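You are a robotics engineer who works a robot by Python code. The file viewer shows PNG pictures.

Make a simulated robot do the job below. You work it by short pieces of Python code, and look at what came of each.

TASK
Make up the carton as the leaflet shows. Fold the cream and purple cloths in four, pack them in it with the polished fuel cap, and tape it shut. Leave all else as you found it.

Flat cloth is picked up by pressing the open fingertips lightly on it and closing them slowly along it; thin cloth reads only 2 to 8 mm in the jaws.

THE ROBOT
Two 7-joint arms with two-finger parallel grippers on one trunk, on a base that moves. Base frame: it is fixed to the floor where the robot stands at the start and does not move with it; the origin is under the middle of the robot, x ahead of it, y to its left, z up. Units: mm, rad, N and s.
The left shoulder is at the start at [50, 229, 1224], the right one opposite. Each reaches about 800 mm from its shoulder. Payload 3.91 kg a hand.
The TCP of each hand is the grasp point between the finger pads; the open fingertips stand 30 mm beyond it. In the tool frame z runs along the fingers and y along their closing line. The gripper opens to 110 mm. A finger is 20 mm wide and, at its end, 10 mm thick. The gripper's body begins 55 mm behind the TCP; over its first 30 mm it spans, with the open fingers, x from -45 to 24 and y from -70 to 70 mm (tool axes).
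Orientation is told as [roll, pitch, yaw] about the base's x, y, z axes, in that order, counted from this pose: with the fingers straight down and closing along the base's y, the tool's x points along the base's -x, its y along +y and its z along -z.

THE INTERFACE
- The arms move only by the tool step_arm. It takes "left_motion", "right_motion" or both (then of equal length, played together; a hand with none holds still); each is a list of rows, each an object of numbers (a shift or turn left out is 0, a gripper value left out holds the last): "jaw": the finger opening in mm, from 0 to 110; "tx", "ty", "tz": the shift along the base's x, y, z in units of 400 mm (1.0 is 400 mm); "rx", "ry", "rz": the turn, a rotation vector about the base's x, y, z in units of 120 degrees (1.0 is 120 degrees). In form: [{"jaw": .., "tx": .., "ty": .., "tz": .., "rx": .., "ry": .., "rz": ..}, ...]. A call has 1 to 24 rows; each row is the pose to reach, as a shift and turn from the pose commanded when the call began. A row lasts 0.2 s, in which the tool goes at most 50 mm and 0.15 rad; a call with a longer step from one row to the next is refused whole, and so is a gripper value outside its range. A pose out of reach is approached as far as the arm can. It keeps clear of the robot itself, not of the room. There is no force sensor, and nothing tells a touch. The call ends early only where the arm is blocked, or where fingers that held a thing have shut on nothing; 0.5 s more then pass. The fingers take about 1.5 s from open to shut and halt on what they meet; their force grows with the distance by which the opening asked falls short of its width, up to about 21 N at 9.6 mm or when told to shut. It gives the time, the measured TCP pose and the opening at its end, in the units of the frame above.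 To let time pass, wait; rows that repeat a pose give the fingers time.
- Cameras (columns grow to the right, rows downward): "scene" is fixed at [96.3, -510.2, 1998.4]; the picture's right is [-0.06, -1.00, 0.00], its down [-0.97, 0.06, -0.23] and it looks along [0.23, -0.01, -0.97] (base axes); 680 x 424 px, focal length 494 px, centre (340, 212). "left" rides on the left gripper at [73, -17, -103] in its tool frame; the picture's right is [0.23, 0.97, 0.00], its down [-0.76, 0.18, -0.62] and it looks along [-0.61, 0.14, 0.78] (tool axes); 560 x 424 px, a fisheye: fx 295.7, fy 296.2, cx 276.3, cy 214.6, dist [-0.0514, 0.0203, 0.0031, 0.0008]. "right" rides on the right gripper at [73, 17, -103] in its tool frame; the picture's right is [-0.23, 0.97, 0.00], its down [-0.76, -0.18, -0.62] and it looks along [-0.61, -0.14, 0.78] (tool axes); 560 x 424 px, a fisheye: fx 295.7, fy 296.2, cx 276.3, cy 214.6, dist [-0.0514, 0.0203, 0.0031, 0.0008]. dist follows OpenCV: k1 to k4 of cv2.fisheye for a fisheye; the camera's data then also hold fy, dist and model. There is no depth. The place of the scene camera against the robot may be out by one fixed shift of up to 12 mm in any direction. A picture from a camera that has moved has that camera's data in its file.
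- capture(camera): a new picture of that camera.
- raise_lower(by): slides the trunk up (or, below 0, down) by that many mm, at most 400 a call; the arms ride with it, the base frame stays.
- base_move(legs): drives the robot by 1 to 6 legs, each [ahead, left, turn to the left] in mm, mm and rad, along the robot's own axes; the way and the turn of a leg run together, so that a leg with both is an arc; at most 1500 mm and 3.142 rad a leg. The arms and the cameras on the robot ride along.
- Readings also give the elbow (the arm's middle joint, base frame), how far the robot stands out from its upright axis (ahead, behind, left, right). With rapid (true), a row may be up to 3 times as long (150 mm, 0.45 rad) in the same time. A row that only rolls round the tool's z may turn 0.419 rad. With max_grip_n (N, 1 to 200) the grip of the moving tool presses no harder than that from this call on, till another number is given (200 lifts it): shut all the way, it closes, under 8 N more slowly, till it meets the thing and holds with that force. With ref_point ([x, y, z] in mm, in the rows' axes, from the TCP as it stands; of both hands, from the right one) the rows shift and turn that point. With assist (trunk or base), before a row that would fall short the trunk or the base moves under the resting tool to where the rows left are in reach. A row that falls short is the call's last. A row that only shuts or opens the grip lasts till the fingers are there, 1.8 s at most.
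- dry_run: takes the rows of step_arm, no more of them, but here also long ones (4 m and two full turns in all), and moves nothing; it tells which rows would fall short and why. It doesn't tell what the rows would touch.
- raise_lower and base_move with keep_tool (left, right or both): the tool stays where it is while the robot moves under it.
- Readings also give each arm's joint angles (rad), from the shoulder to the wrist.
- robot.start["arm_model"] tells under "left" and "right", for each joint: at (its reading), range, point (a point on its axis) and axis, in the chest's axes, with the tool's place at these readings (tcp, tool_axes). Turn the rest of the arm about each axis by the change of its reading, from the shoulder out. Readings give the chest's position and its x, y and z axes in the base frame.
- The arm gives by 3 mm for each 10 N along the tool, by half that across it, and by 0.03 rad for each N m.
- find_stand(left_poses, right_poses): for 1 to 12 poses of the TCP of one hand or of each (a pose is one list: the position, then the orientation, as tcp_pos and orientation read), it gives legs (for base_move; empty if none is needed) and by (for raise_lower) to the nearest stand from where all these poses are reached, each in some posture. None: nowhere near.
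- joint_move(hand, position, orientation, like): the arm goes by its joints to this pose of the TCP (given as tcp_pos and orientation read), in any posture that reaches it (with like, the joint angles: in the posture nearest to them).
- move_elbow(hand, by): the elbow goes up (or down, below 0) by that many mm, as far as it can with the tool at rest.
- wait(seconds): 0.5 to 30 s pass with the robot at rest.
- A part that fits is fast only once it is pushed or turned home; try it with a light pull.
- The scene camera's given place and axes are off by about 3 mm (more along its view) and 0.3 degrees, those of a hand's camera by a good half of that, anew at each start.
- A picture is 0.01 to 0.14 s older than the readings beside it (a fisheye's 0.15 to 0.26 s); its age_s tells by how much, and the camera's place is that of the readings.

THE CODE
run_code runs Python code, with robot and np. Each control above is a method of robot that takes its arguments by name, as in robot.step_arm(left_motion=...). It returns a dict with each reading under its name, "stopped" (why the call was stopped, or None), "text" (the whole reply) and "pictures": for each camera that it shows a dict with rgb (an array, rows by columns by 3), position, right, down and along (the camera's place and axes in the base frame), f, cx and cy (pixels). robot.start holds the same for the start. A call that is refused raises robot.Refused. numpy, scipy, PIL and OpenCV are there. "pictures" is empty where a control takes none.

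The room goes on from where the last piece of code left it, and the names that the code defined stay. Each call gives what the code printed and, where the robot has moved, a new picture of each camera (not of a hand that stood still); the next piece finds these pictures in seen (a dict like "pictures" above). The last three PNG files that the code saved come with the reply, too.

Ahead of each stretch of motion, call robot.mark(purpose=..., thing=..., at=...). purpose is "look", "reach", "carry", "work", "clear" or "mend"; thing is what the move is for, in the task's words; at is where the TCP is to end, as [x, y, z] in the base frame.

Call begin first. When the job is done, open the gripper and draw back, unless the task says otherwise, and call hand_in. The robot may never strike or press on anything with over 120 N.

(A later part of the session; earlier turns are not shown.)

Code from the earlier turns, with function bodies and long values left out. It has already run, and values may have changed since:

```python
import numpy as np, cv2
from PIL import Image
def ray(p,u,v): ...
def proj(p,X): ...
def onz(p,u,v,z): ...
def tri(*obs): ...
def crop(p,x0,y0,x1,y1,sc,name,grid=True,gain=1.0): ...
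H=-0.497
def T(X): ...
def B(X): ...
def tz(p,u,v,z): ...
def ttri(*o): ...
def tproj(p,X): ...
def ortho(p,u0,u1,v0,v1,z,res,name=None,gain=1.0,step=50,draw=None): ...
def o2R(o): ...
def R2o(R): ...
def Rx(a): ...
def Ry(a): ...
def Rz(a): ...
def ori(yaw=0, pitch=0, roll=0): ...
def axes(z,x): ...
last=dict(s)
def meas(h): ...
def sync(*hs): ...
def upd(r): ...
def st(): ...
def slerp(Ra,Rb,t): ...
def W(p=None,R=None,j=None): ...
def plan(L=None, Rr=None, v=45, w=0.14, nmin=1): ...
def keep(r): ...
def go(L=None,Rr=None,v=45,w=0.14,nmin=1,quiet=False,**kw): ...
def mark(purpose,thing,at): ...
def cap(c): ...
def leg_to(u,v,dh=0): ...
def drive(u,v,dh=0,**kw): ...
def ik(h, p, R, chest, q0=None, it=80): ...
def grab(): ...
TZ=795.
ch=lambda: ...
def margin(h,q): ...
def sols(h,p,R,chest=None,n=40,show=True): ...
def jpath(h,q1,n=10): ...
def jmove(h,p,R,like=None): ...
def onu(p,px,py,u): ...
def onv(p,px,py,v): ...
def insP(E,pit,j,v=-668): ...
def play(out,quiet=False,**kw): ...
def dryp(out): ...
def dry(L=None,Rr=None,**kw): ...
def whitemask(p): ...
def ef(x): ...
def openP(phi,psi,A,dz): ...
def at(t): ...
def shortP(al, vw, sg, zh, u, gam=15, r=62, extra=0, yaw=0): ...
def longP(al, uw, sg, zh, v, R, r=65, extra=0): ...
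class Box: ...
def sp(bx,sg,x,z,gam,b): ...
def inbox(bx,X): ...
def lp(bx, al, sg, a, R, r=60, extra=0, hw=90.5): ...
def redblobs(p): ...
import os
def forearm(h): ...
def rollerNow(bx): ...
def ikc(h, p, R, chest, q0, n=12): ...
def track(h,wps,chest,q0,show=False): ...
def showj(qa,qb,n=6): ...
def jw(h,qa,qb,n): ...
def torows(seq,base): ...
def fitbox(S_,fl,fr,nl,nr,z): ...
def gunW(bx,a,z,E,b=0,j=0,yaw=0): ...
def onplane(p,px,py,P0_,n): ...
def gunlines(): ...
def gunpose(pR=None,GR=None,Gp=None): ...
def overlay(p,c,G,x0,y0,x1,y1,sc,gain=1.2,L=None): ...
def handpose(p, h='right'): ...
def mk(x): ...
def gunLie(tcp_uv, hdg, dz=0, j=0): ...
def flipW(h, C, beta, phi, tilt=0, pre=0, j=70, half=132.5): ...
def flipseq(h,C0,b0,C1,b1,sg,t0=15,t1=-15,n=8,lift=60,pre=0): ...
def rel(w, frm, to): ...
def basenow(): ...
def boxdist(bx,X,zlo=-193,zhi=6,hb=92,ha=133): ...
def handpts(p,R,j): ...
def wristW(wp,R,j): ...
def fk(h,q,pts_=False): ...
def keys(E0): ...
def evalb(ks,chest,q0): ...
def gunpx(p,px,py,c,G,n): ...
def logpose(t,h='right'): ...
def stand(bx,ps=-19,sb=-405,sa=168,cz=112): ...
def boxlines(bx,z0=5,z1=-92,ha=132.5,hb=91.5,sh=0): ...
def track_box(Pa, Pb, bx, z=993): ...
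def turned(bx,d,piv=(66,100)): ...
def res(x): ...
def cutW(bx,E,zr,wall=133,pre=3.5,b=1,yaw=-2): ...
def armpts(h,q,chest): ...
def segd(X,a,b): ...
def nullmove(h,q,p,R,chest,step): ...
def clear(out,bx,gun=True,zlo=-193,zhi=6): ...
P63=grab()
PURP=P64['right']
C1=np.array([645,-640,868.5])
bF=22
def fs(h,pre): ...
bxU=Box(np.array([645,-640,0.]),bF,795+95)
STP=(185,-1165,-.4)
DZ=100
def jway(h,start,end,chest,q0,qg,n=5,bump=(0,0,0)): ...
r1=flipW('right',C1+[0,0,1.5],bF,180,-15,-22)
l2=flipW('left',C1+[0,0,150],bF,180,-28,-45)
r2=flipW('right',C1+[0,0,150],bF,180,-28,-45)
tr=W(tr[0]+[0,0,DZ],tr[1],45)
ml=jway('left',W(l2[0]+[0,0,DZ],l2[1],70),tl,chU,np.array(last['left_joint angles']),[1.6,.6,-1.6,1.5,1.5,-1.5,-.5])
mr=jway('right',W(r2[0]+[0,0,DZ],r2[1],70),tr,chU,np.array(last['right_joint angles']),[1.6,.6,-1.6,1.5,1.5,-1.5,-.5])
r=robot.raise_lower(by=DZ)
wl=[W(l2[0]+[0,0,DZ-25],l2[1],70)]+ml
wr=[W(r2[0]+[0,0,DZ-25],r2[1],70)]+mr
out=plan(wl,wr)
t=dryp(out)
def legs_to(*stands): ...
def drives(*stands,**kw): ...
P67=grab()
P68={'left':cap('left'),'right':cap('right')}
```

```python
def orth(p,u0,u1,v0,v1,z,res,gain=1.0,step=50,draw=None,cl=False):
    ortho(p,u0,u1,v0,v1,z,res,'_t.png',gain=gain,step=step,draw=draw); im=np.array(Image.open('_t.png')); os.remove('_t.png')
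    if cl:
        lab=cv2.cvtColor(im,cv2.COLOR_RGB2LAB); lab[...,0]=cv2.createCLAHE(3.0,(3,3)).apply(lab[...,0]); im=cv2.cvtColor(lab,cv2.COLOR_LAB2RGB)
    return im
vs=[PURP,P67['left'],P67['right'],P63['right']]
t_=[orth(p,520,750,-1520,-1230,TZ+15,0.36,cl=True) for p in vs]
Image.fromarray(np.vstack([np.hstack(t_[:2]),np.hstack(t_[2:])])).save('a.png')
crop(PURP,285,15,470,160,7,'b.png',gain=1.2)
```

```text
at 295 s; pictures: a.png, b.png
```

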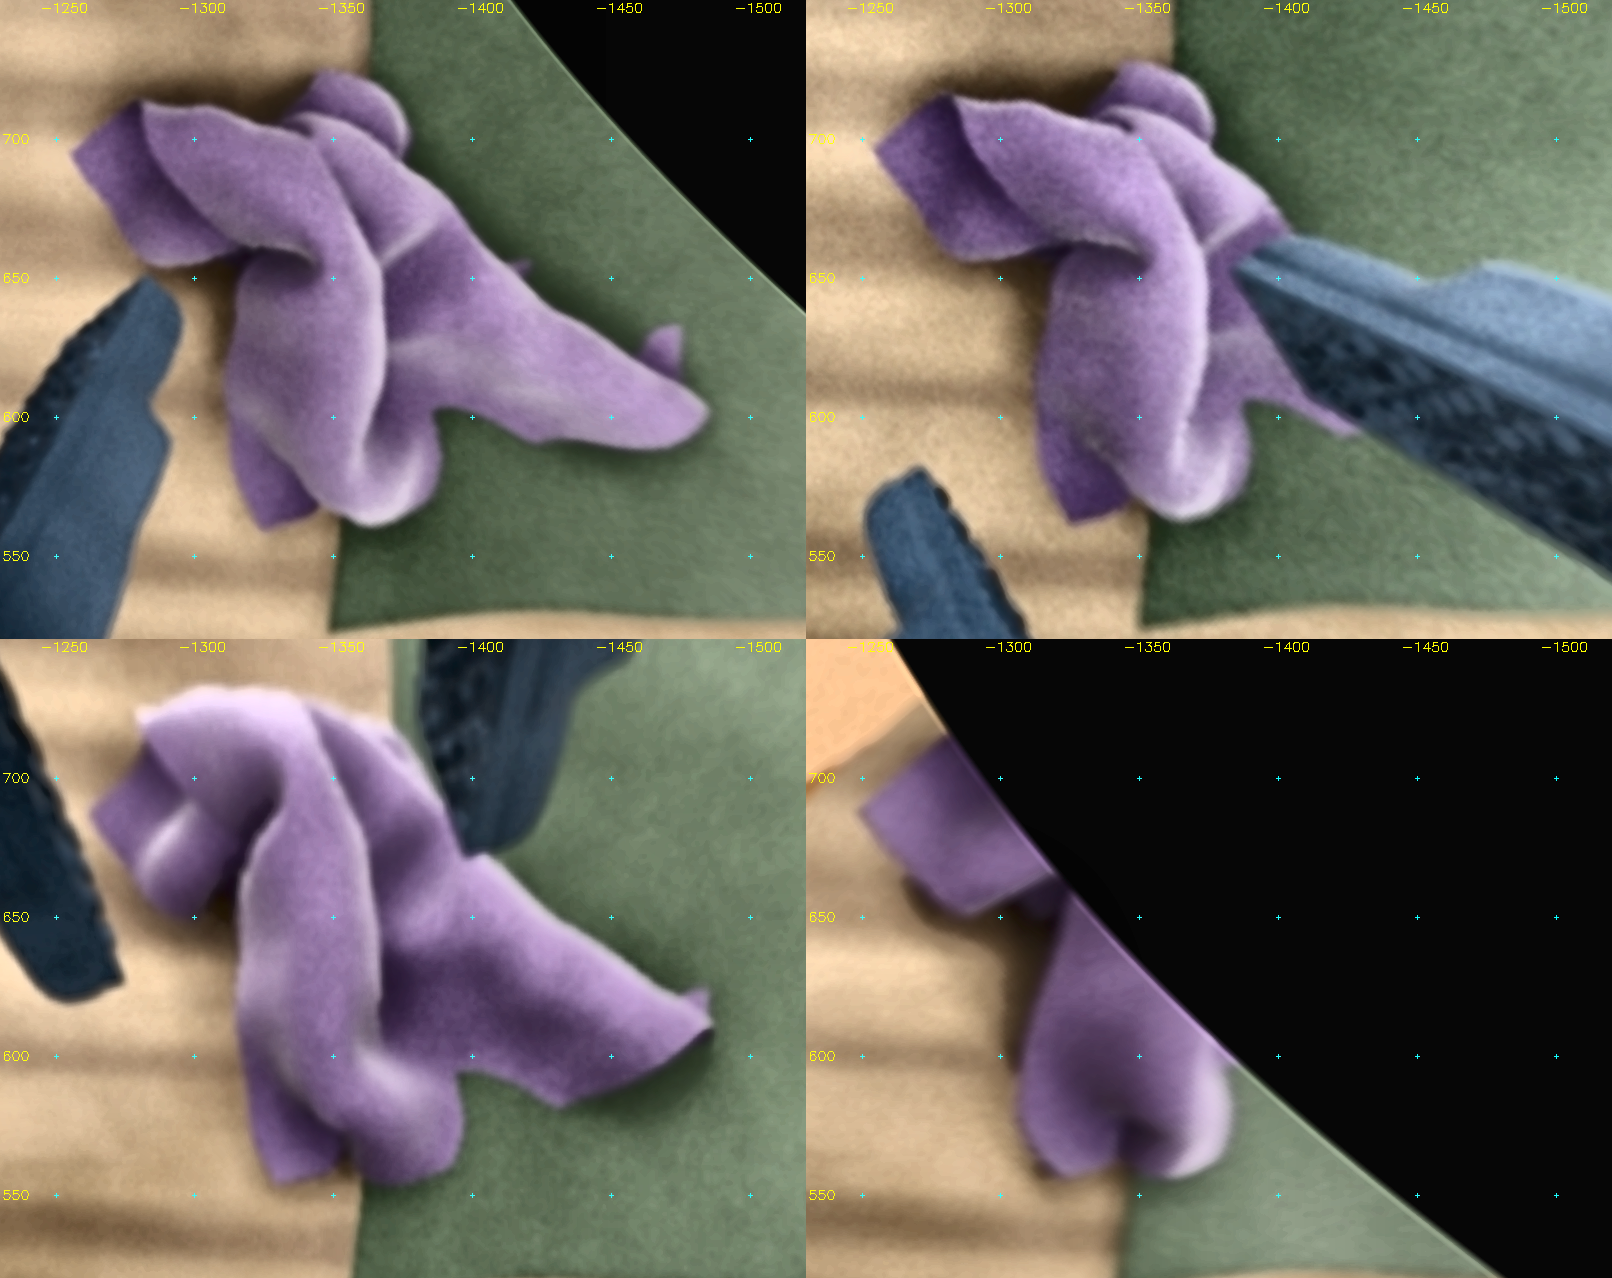

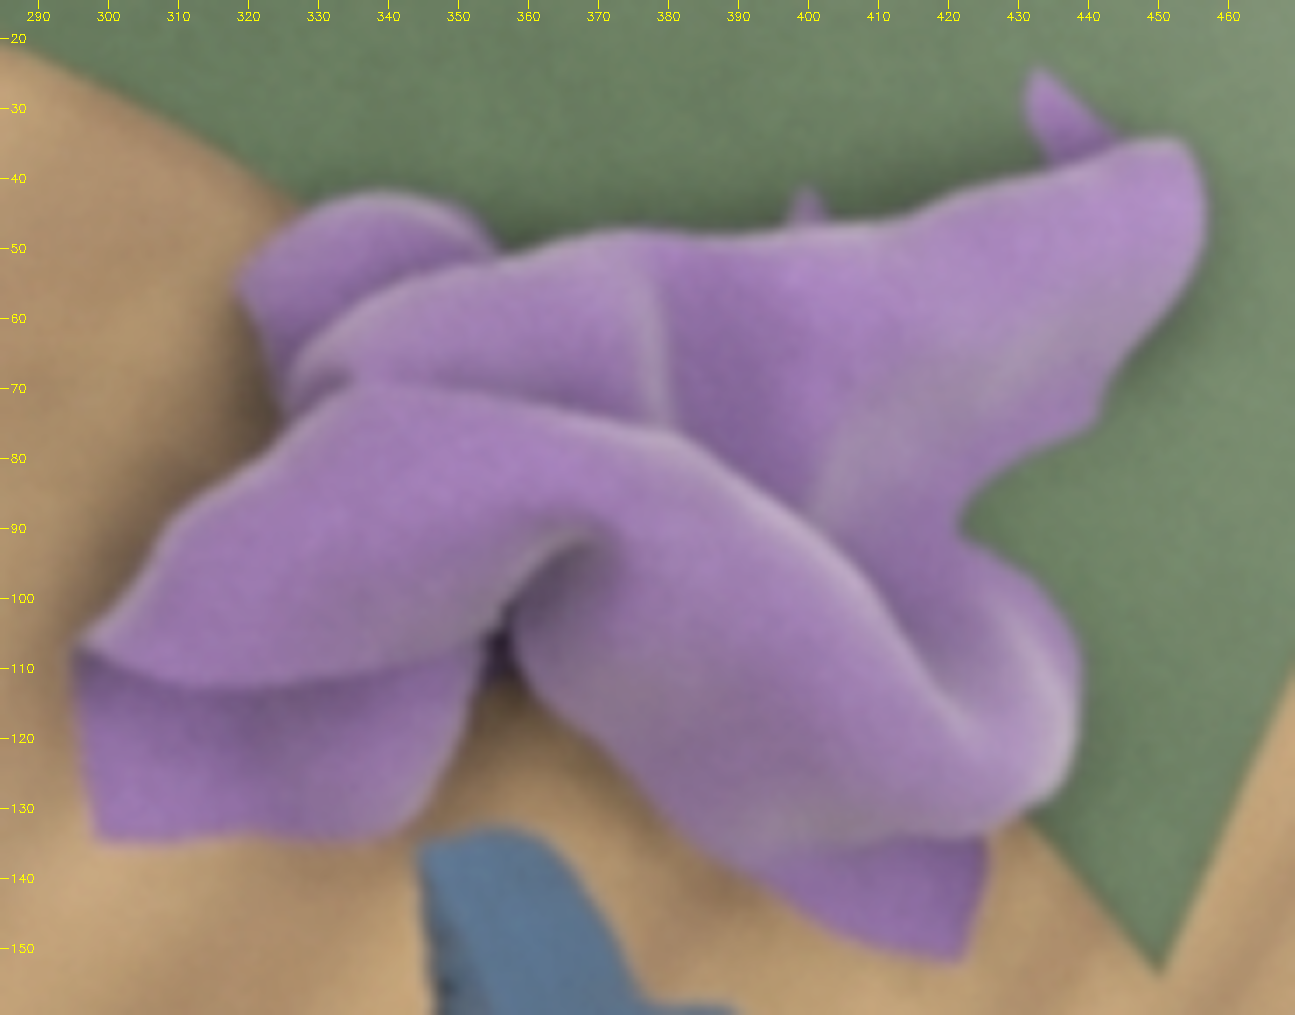

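```python
print('A',ttri((P68['left'],277.5,107),(P67['left'],286,75.5)),ttri((P68['left'],277.5,107),(P67['right'],318,179)),ttri((P68['left'],277.5,107),(PURP,298.5,134)))
print('B',ttri((P68['right'],284,119.5),(P67['right'],289,86)),ttri((P68['right'],284,119.5),(P67['left'],254.5,172)),ttri((P68['right'],284,119.5),(PURP,422,151.5)))
print('A fold tip',ttri((P68['left'],320,119),(PURP,295.5,107)), 'A bulge',ttri((P68['left'],268,162),(PURP,341,133)))
print('green corner',ttri((P68['right'],255,63),(P67['left'],250.5,196)),ttri((P68['right'],255,63),(PURP,450,154)),ttri((P68['right'],255,63),(P67['right'],269,52)))
a=orth(P68['left'],630,750,-1350,-1220,TZ+6,0.17,step=10,gain=1.1); b=orth(P68['right'],520,640,-1400,-1270,TZ+6,0.17,step=10,gain=1.3)
Image.fromarray(np.hstack([a,b])).save('a.png')
```

```text
A (array([  688.933, -1263.051,   759.404]), array([0.8, 0.8])) (array([  697.151, -1257.289,   795.39 ]), array([2.3, 2.3])) (array([  693.866, -1256.125,   788.777]), array([0.9, 0.9]))
B (array([  556.11 , -1326.984,   808.661]), array([1.9, 1.9])) (array([  559.058, -1328.512,   800.888]), array([0.2, 0.2])) (array([  557.102, -1327.195,   804.932]), array([1.5, 1.5]))
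A fold tip (array([  715.276, -1280.239,   813.343]), array([1.6, 1.6])) A bulge (array([  654.031, -1284.441,   798.409]), array([0.9, 0.9]))
green corner (array([  516.392, -1357.372,   790.714]), array([1., 1.])) (array([  514.494, -1353.884,   795.898]), array([2.4, 2.4])) (array([  516.425, -1356.199,   786.658]), array([0.5, 0.5]))
at 295 s; pictures: a.png
```

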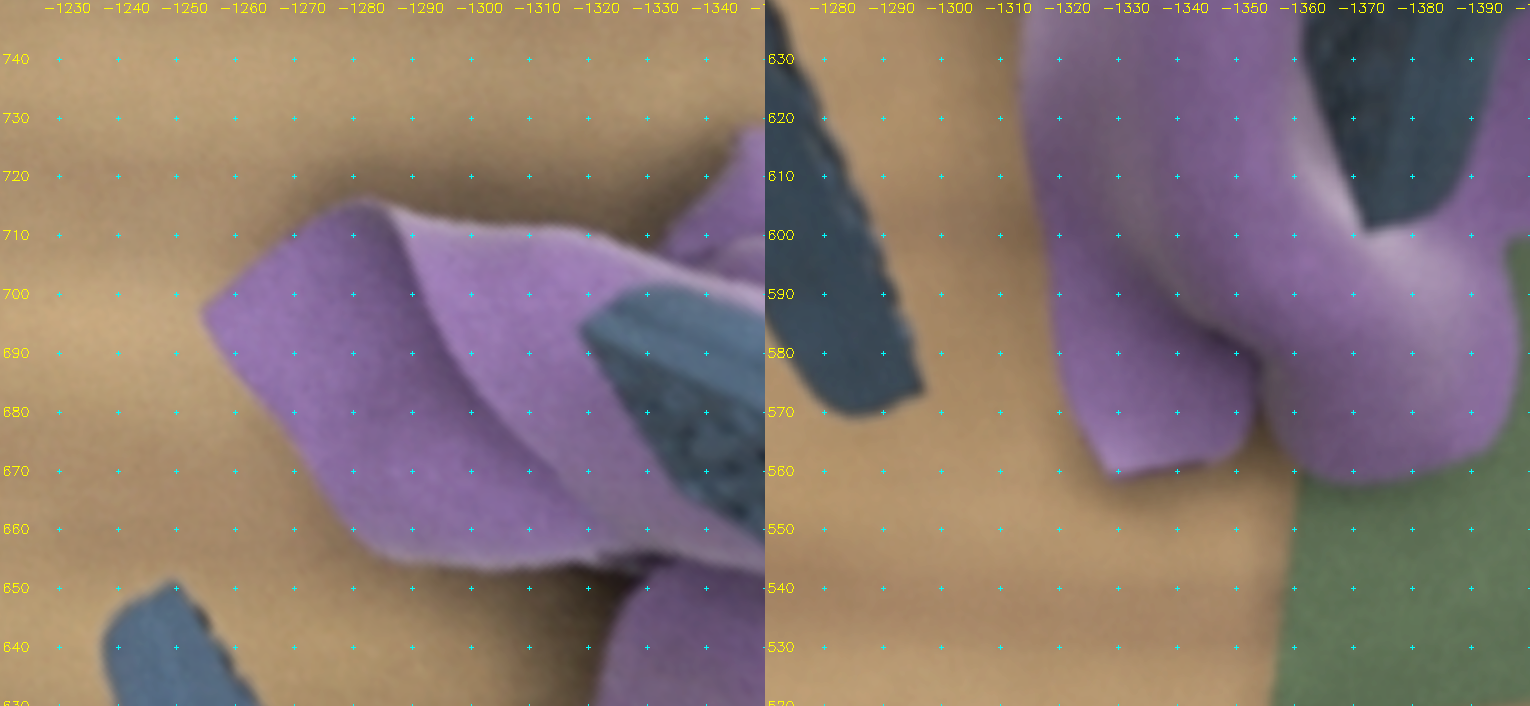

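```python
eA=np.array([-.82,-.57,0]); nA=np.array([.57,-.82,0]); eB=np.array([.97,.24,0]); nB=np.array([.24,-.97,0])
cA=np.array([696,-1255,0])+14*eA+15*nA; cB=np.array([558,-1328,0])+13*eB+8*nB
RA=axes([0,0,-1],-eA); RB=axes([0,0,-1],-eB)
mark('reach','purple cloth',cB+[0,0,823.5])
go([W(cA+[0,0,850],RA,32),W(cA+[0,0,823.5],RA,32)],[W(cB+[0,0,850],RB,31),W(cB+[0,0,823.5],RB,31)],v=[38,9])
```

```text
left p [  692.6 -1276.2   832.2] err [-0.5 -0.9  8.7] rerr [-0.3 -0.5 -0.1] z [ 0.01 -0.   -1.  ] x [0.82 0.57 0.  ] w 30.8 q [ 1.18  0.35 -1.53  1.26  1.24 -1.37 -1.2 ] elb [ 606. -997. 1086.]
right p [  573.1 -1332.7   834.9] err [ 0.5 -0.1 11.4] rerr [-0.3 -0.2  0.2] z [ 0. -0. -1.] x [-0.97 -0.24 -0.  ] w 30.8 q [ 1.19  0.25 -1.65  1.51  1.21 -1.39  0.67] elb [  382. -1555.  1086.]
base [  183. -1165.] -0.401 chest [  181. -1162.  1200.] out [570.0, 300.0, 380.0, 340.0] t 296.8 stopped None
at 297 s; pictures: scene, right, left
```

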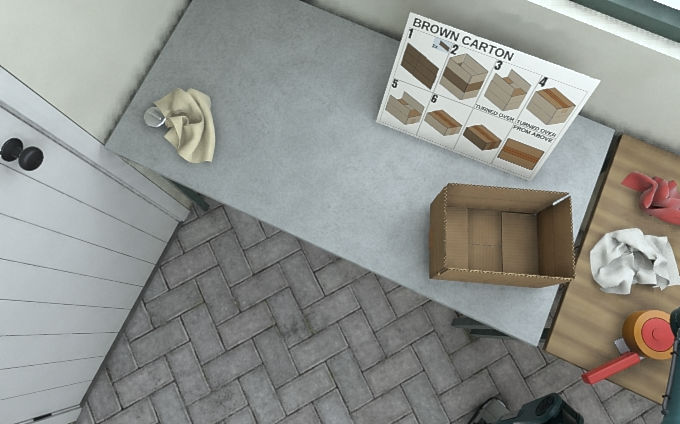

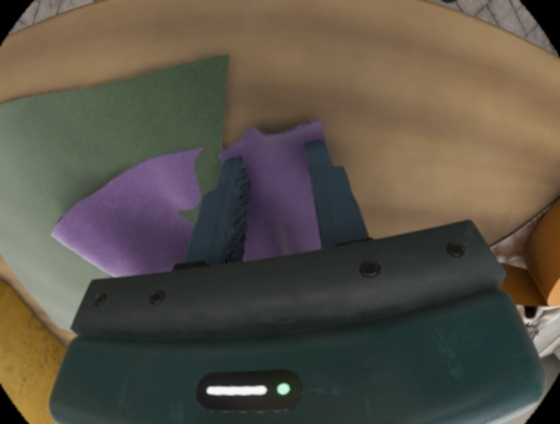

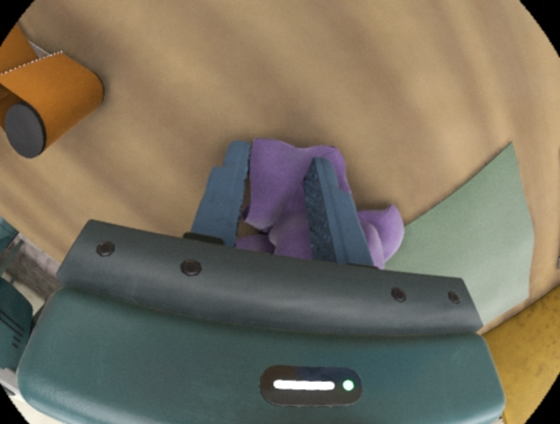

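```python
P69=grab()
mark('work','purple cloth',cB+[0,0,831])
js=[32,25,18,12,0,0]
zl=[829.5,829,828.5,828.5,828.5,828.5]; zr=[831.5,831,830.5,830.5,830.5,830.5]
go([W(cA+[0,0,z],RA,j) for z,j in zip(zl,js)],[W(cB+[0,0,z],RB,min(j,31)) for z,j in zip(zr,js)])
```

```text
left p [  693.4 -1277.1   832.3] err [ 0.3 -1.8  3.8] rerr [-0.4 -0.1 -0.2] z [ 0.   -0.01 -1.  ] x [ 0.82  0.57 -0.  ] w 3.9 q [ 1.18  0.35 -1.52  1.27  1.24 -1.37 -1.2 ] elb [ 607. -995. 1086.]
right p [  573.5 -1332.8   835.1] err [ 1.  -0.1  4.6] rerr [-0.3  0.  -0.1] z [-0.   -0.01 -1.  ] x [-0.97 -0.24  0.  ] w 4.5 q [ 1.19  0.25 -1.65  1.52  1.21 -1.4   0.68] elb [  381. -1555.  1085.]
base [  183. -1165.] -0.401 chest [  184. -1163.  1199.] out [570.0, 300.0, 380.0, 340.0] t 303.6 stopped None
at 304 s; pictures: scene, right, left
```

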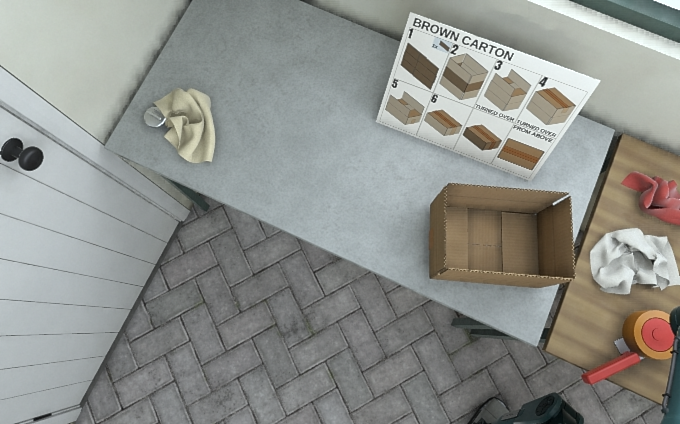

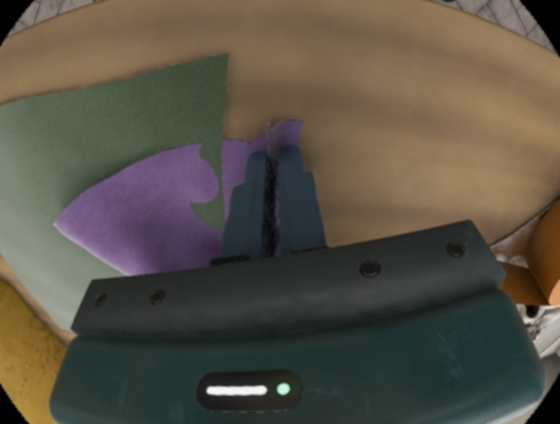

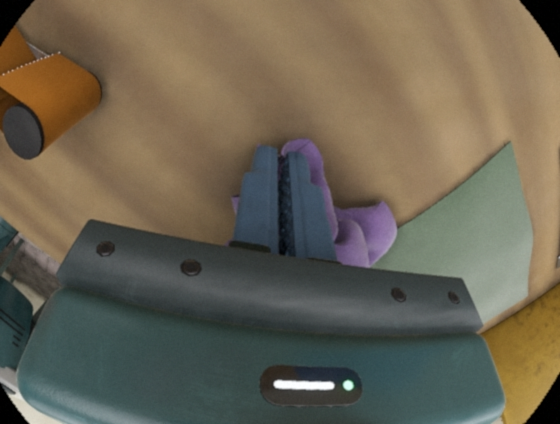

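```python
P70=grab()
wl=[W((693,-1285,900),RA,0),W((690,-1300,1000),ori(-138),0),W((675,-1285,1100),ori(-126),0),W((640,-1240,1170),ori(-113),0)]
wr=[W((572,-1342,900),RB,0),W((575,-1385,1000),ori(34),0),W((575,-1415,1100),ori(50),0),W((570,-1405,1170),ori(67),0)]
t=dry(wl,wr)
mark('carry','purple cloth',wr[-1][0])
if 'every row' in t: go(wl,wr,v=[25,35,40,40])
```

```text
every row is in reach
left p [  639.8 -1240.1  1170. ] err [-0.2 -0.1  0. ] rerr [-0.1 -0.2 -0. ] z [ 0. -0. -1.] x [0.39 0.92 0.  ] w 2.5 q [ 1.9   0.51 -1.49  1.63  1.87 -1.78 -0.42] elb [ 615. -949. 1290.]
right p [  570.6 -1404.1  1169.5] err [ 0.6  0.9 -0.5] rerr [ 0.1 -0.  -0.3] z [ 0.  0. -1.] x [-0.39 -0.92 -0.  ] w 2.5 q [ 1.86  0.42 -1.45  1.58  1.85 -1.8  -0.35] elb [  356. -1602.  1285.]
base [  183. -1165.] -0.401 chest [  185. -1163.  1199.] out [510.0, 300.0, 420.0, 400.0] t 307.3 stopped None
at 307 s; pictures: scene, right, left
```

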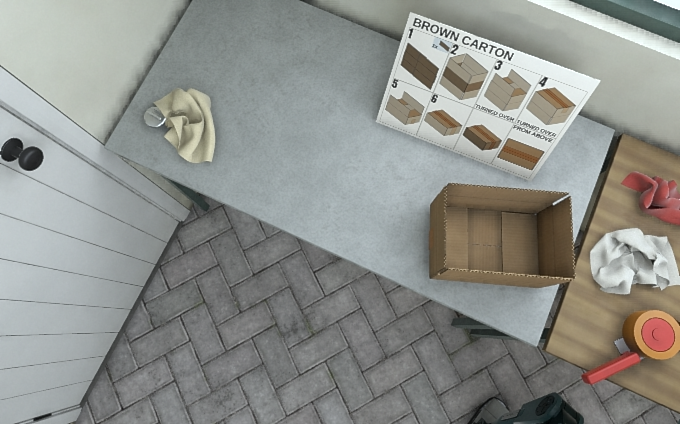

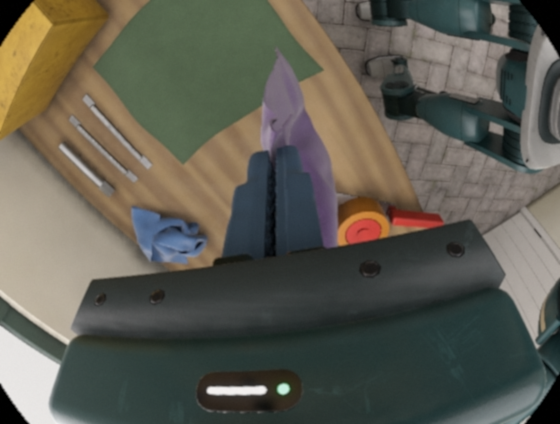

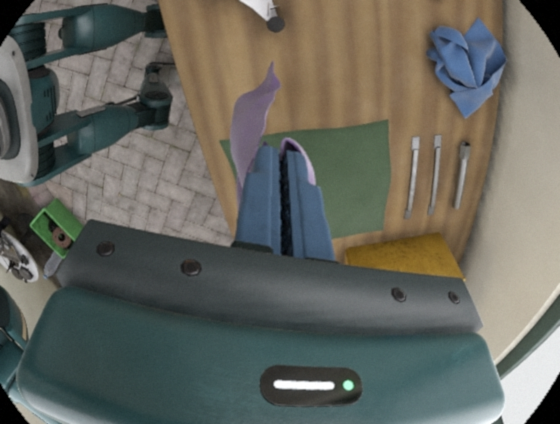

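```python
P71=grab(); B0=basenow(); STF=(130,-230,0)
hl=rel(W((440,-230+95,1185),ori(-90,15),0),STF,B0); hr=rel(W((440,-230-95,1185),ori(90,15),0),STF,B0)
t=dry([hl],[hr])
if 'every row' in t:
    mark('carry','purple cloth',hr[0]); go([hl],[hr],v=35)
    mark('carry','purple cloth',(440,-325,1185)); drives((110,-1040,0),STF)
```

```text
every row is in reach
left p [  505.8 -1197.8  1184.6] err [-0.1  0.2 -0.4] rerr [ 0.1 -0.1 -0. ] z [ 0.24 -0.1  -0.97] x [0.39 0.92 0.  ] w 2.5 q [ 2.06  0.6  -1.38  2.24  1.92 -1.7   0.1 ] elb [ 596. -914. 1327.]
right p [  431.6 -1372.2  1185. ] err [-0.2  0.8  0. ] rerr [ 0.  -0.2 -0. ] z [ 0.24 -0.1  -0.97] x [-0.39 -0.92 -0.  ] w 2.5 q [ 2.01  0.62 -1.32  2.25  1.9  -1.74  0.12] elb [  298. -1636.  1315.]
base [  183. -1165.] -0.401 chest [  185. -1163.  1199.] out [360.0, 300.0, 450.0, 460.0] t 312.5 stopped None
left p [ 440.2 -122.8 1184.5] err [0. 0. 0.] rerr [0. 0. 0.] z [ 0.26  0.   -0.97] x [0.01 1.   0.  ] w 2.5 q [ 2.05  0.6  -1.38  2.23  1.92 -1.7   0.09] elb [ 415.  175. 1327.]
right p [ 438.  -312.3 1184.9] err [0. 0. 0.] rerr [0. 0. 0.] z [ 0.26 -0.   -0.97] x [-0.01 -1.    0.  ] w 2.5 q [ 2.01  0.62 -1.33  2.25  1.9  -1.74  0.11] elb [ 415. -606. 1315.]
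base [ 130. -214.] -0.006 chest [ 129. -213. 1199.] out [360.0, 300.0, 450.0, 460.0] t 321.5 stopped None
at 322 s; pictures: scene, right, left
```

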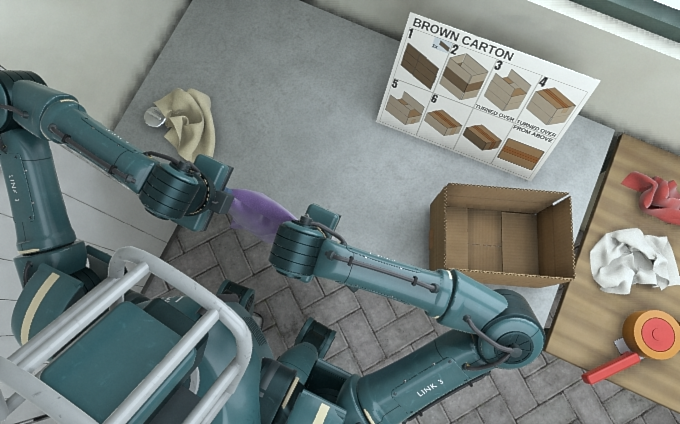

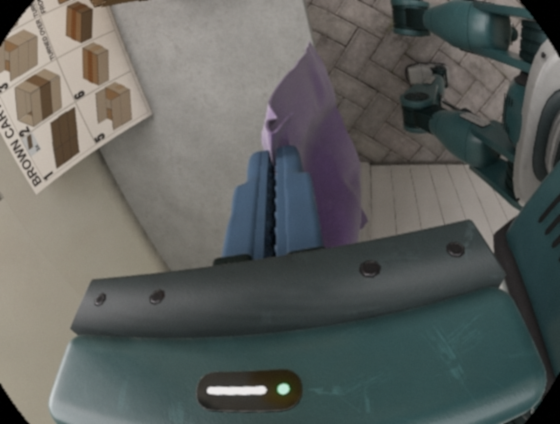

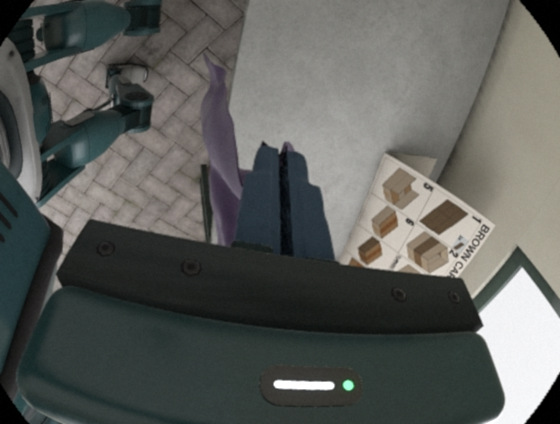

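```python
P72=grab()
print('left lower',ttri((P72['left'],205,54),(P72['right'],367,223)))
for u in(440,450,460): print(u,onplane(P72['right'],312,42,[u,0,0],np.array([1.,0,0])).round(),onplane(P72['left'],205,54,[u,0,0],np.array([1.,0,0])).round())
crop(P72['right'],230,20,400,260,4,'a.png',gain=1.5); crop(P72['left'],170,30,340,260,4,'b.png',gain=1.5); crop(P72['scene'],190,160,330,270,7,'c.png',gain=1.2)
```

```text
left lower (array([414.151, -99.2  , 962.979]), array([1.2, 1.2]))
440 [ 440. -356. 1007.] [ 440. -170.  512.]
450 [ 450. -350.  947.] [ 450. -199.  330.]
460 [ 460. -344.  888.] [ 460. -228.  147.]
at 322 s; pictures: a.png, b.png, c.png
```

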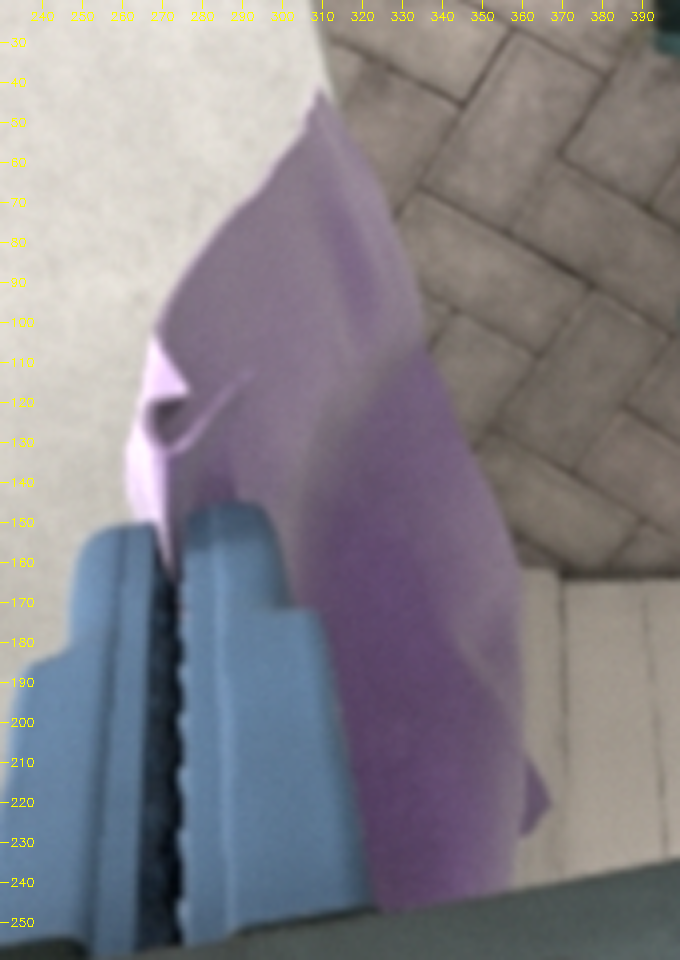

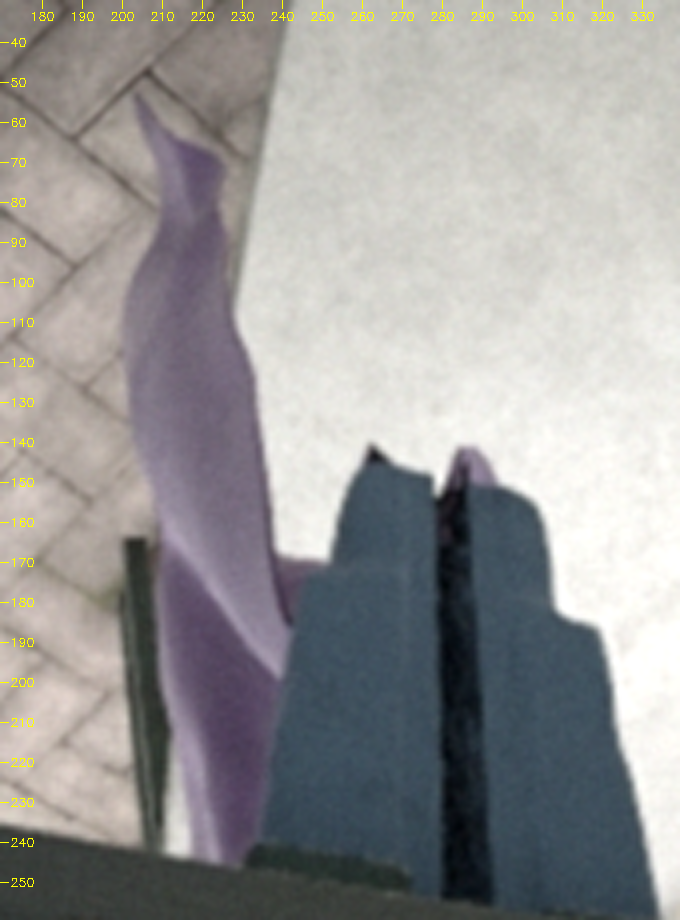

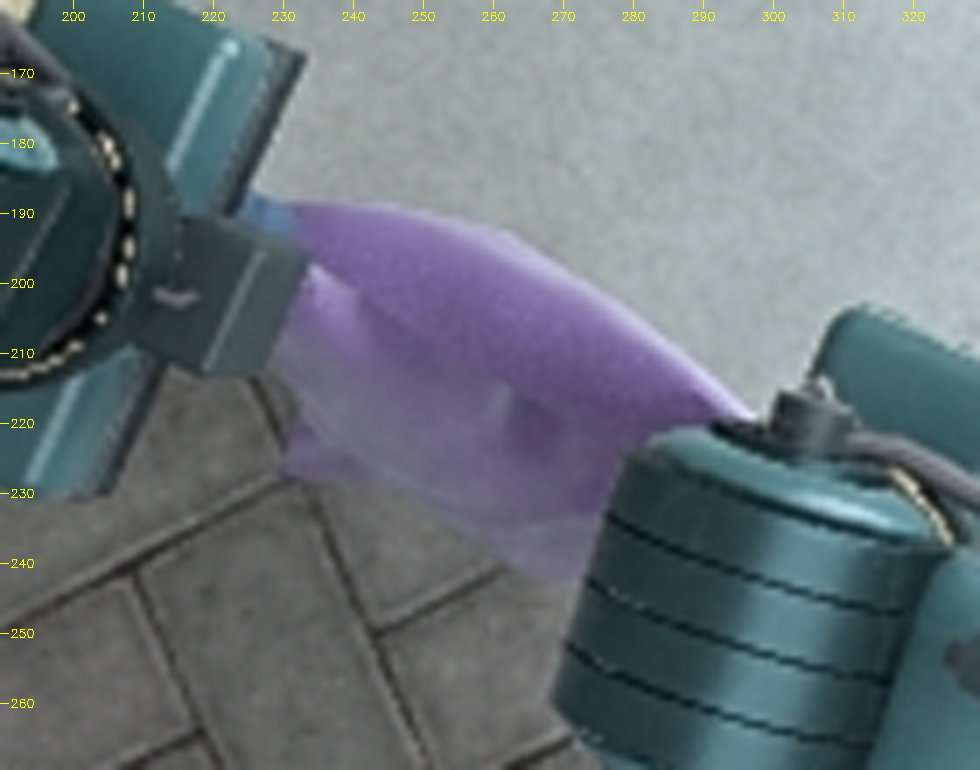

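```python
def tipW(p,R,j=0): return W(np.array(p,float)-30*R[:,2],R,j)
def pair(u,z,vc,sep,pitch,roll=12,j=0,du=0):
    return tipW((u+du,vc+sep/2,TZ+z),ori(-90,pitch,-roll),j),tipW((u-du,vc-sep/2,TZ+z),ori(90,pitch,roll),j)
VC=-220
path_=[pair(445,250,VC,204,10,6),pair(462,160,VC,208,5),pair(540,150,VC,210,5),pair(640,105,VC,210,10),pair(735,62,VC,210,15)]
wl,wr=[p[0] for p in path_],[p[1] for p in path_]
t=dry(wl,wr)
if 'every row' in t:
    mark('work','purple cloth',wr[-1][0]); go(wl,wr,v=[40,35,22,24,24])
```

```text
every row is in reach
left p [ 726.5 -108.8  884.8] err [-0.8  0.2 -0.5] rerr [-0.   0.1 -0. ] z [ 0.26 -0.2  -0.95] x [ 0.    0.98 -0.21] w 2.5 q [ 1.37  0.44 -1.68  1.22  1.4  -1.   -0.7 ] elb [ 463.  127. 1139.]
right p [ 726.7 -329.8  884.8] err [-0.6  1.2 -0.5] rerr [ 0.1 -0.   0.2] z [ 0.26  0.2  -0.94] x [ 0.   -0.98 -0.21] w 2.5 q [ 1.33  0.46 -1.61  1.23  1.37 -1.03 -0.74] elb [ 457. -562. 1130.]
base [ 130. -214.] -0.006 chest [ 129. -213. 1199.] out [640.0, 300.0, 400.0, 410.0] t 327.4 stopped None
at 327 s; pictures: scene, right, left
```

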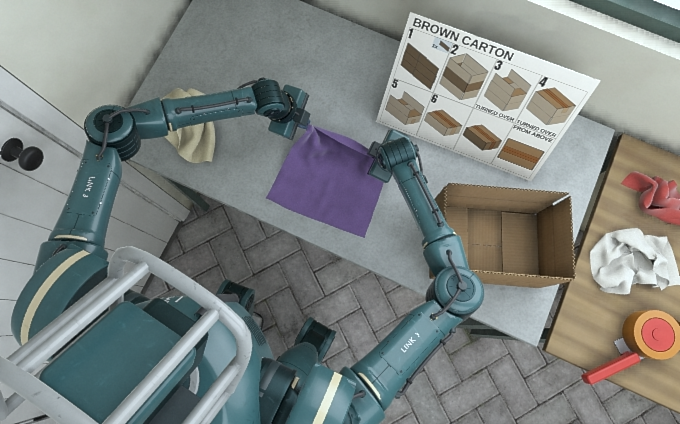

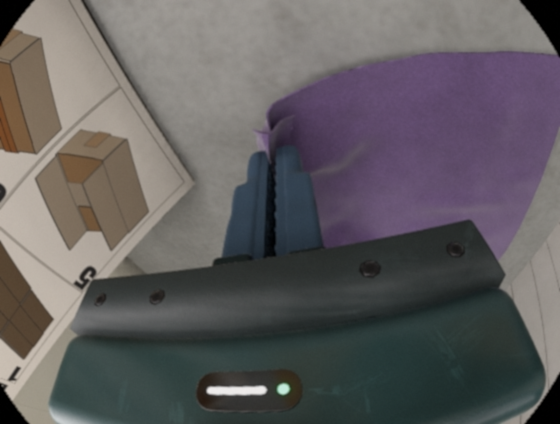

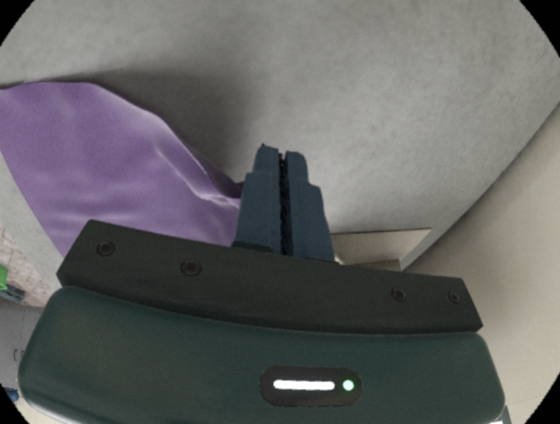

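```python
P73=grab()
ortho(P73['scene'],470,830,-420,-30,TZ+2,0.35,'a.png',gain=1.2)
crop(P73['left'],60,50,330,270,4,'b.png',gain=1.5); crop(P73['right'],220,50,460,270,4,'c.png',gain=1.5)
```

```text
at 327 s; pictures: a.png, b.png, c.png
```

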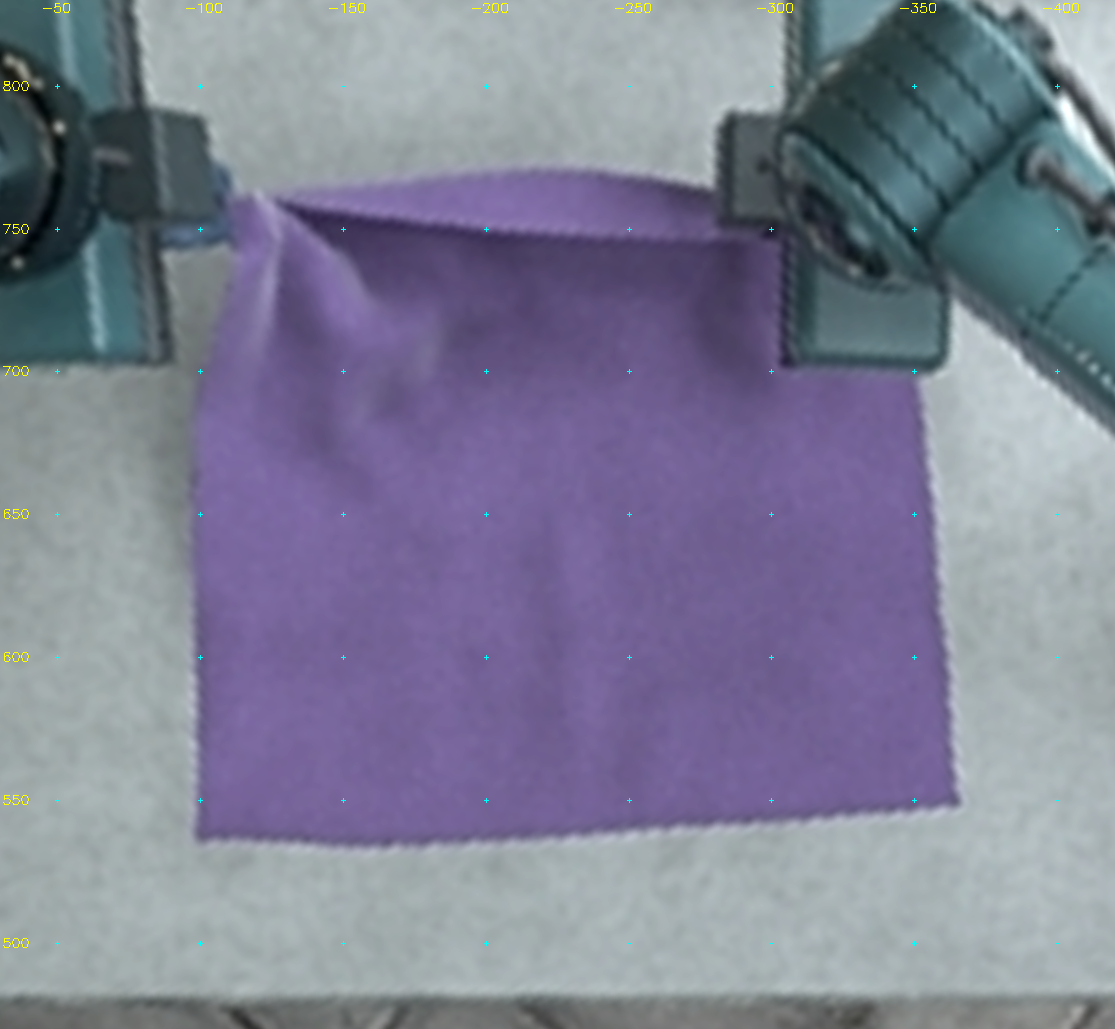

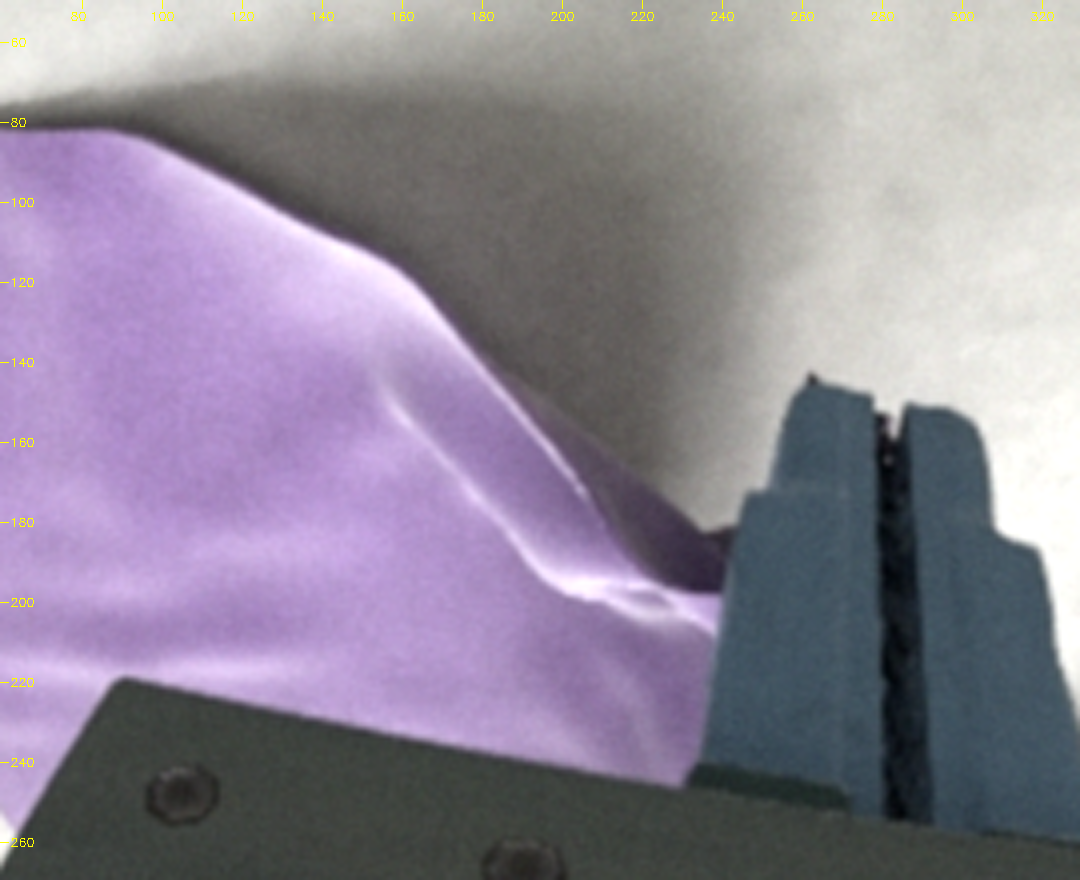

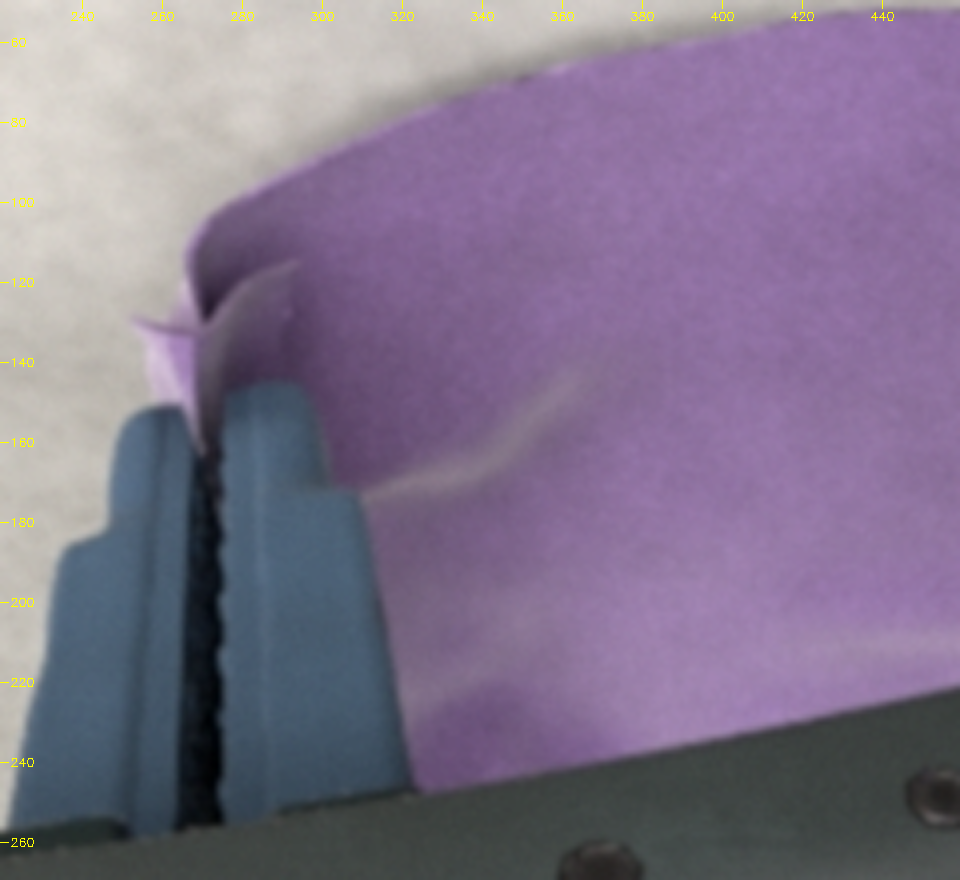

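```python
path_=[pair(702,82,-222,216,16),pair(662,86,-224,222,18,du=-3),pair(622,70,-226,226,20,du=-5),pair(590,44,-227,228,20,du=-6),pair(578,27,-227,228,20,du=-6),pair(577,16,-227,228,20,du=-6)]
wl,wr=[p[0] for p in path_],[p[1] for p in path_]
mark('work','purple cloth',wr[-1][0]); go(wl,wr,v=[20,20,20,20,12,8])
P74={'scene':cap('scene')}
ortho(P74['scene'],470,830,-420,-30,TZ+4,0.35,'a.png',gain=1.2)
```

```text
left p [ 560.4 -110.1  840.5] err [-0.3 -3.   1.9] rerr [-0.8  0.  -0.4] z [ 0.34 -0.21 -0.92] x [ 0.01  0.98 -0.22] w 2.5 q [ 1.27  0.7  -1.84  1.95  0.81 -0.97 -0.02] elb [ 417.  200. 1120.]
right p [ 572.  -342.4  840. ] err [-0.8  4.4  1.4] rerr [ 0.6 -0.1  0.3] z [ 0.34  0.21 -0.92] x [ 0.01 -0.98 -0.22] w 2.5 q [ 1.2   0.77 -1.75  1.92  0.84 -0.97 -0.16] elb [ 397. -645. 1110.]
base [ 130. -214.] -0.006 chest [ 129. -213. 1199.] out [480.0, 300.0, 480.0, 490.0] t 330.9 stopped None
at 331 s; pictures: scene, right, left, a.png
```

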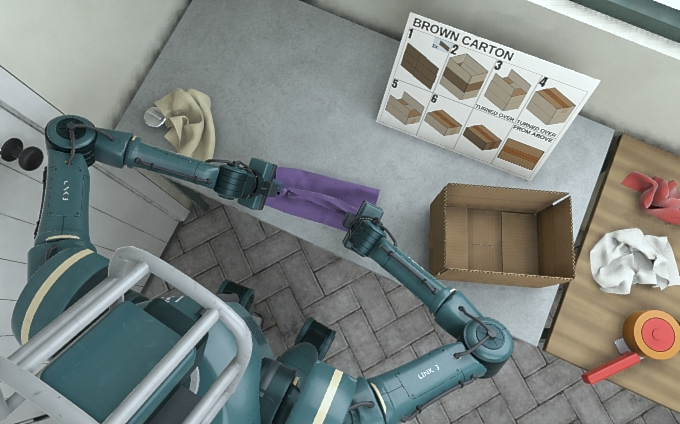

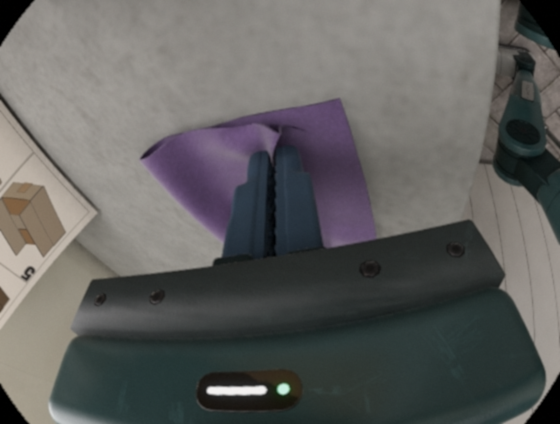

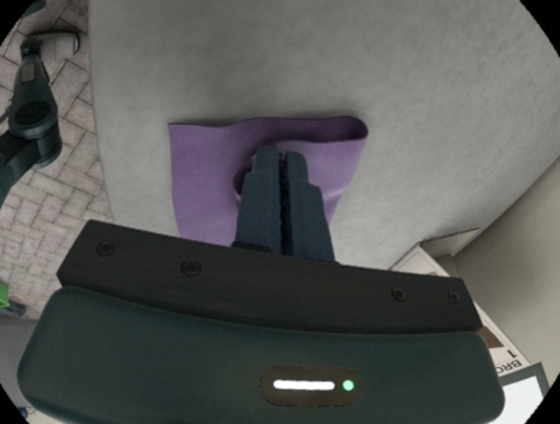

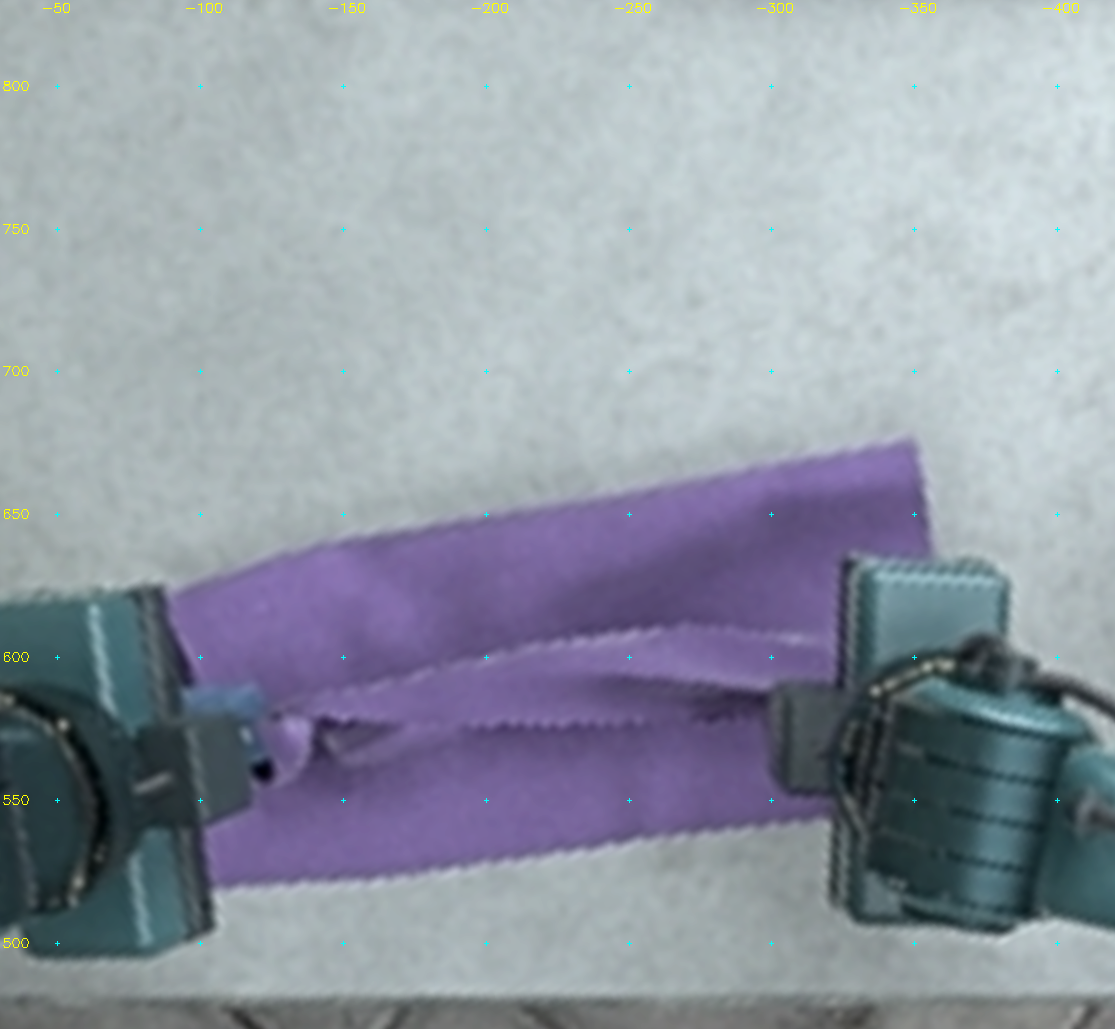

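```python
P74=grab()
a=orth(P74['left'],490,700,-220,-50,TZ+4,0.25,step=20,gain=1.3); b=orth(P74['right'],490,700,-420,-250,TZ+4,0.25,step=20,gain=1.3)
Image.fromarray(np.hstack([a,b])).save('a.png')
crop(P74['left'],150,90,400,260,5,'b.png',gain=1.6); crop(P74['right'],130,80,400,260,5,'c.png',gain=1.6)
```

```text
at 331 s; pictures: a.png, b.png, c.png
```

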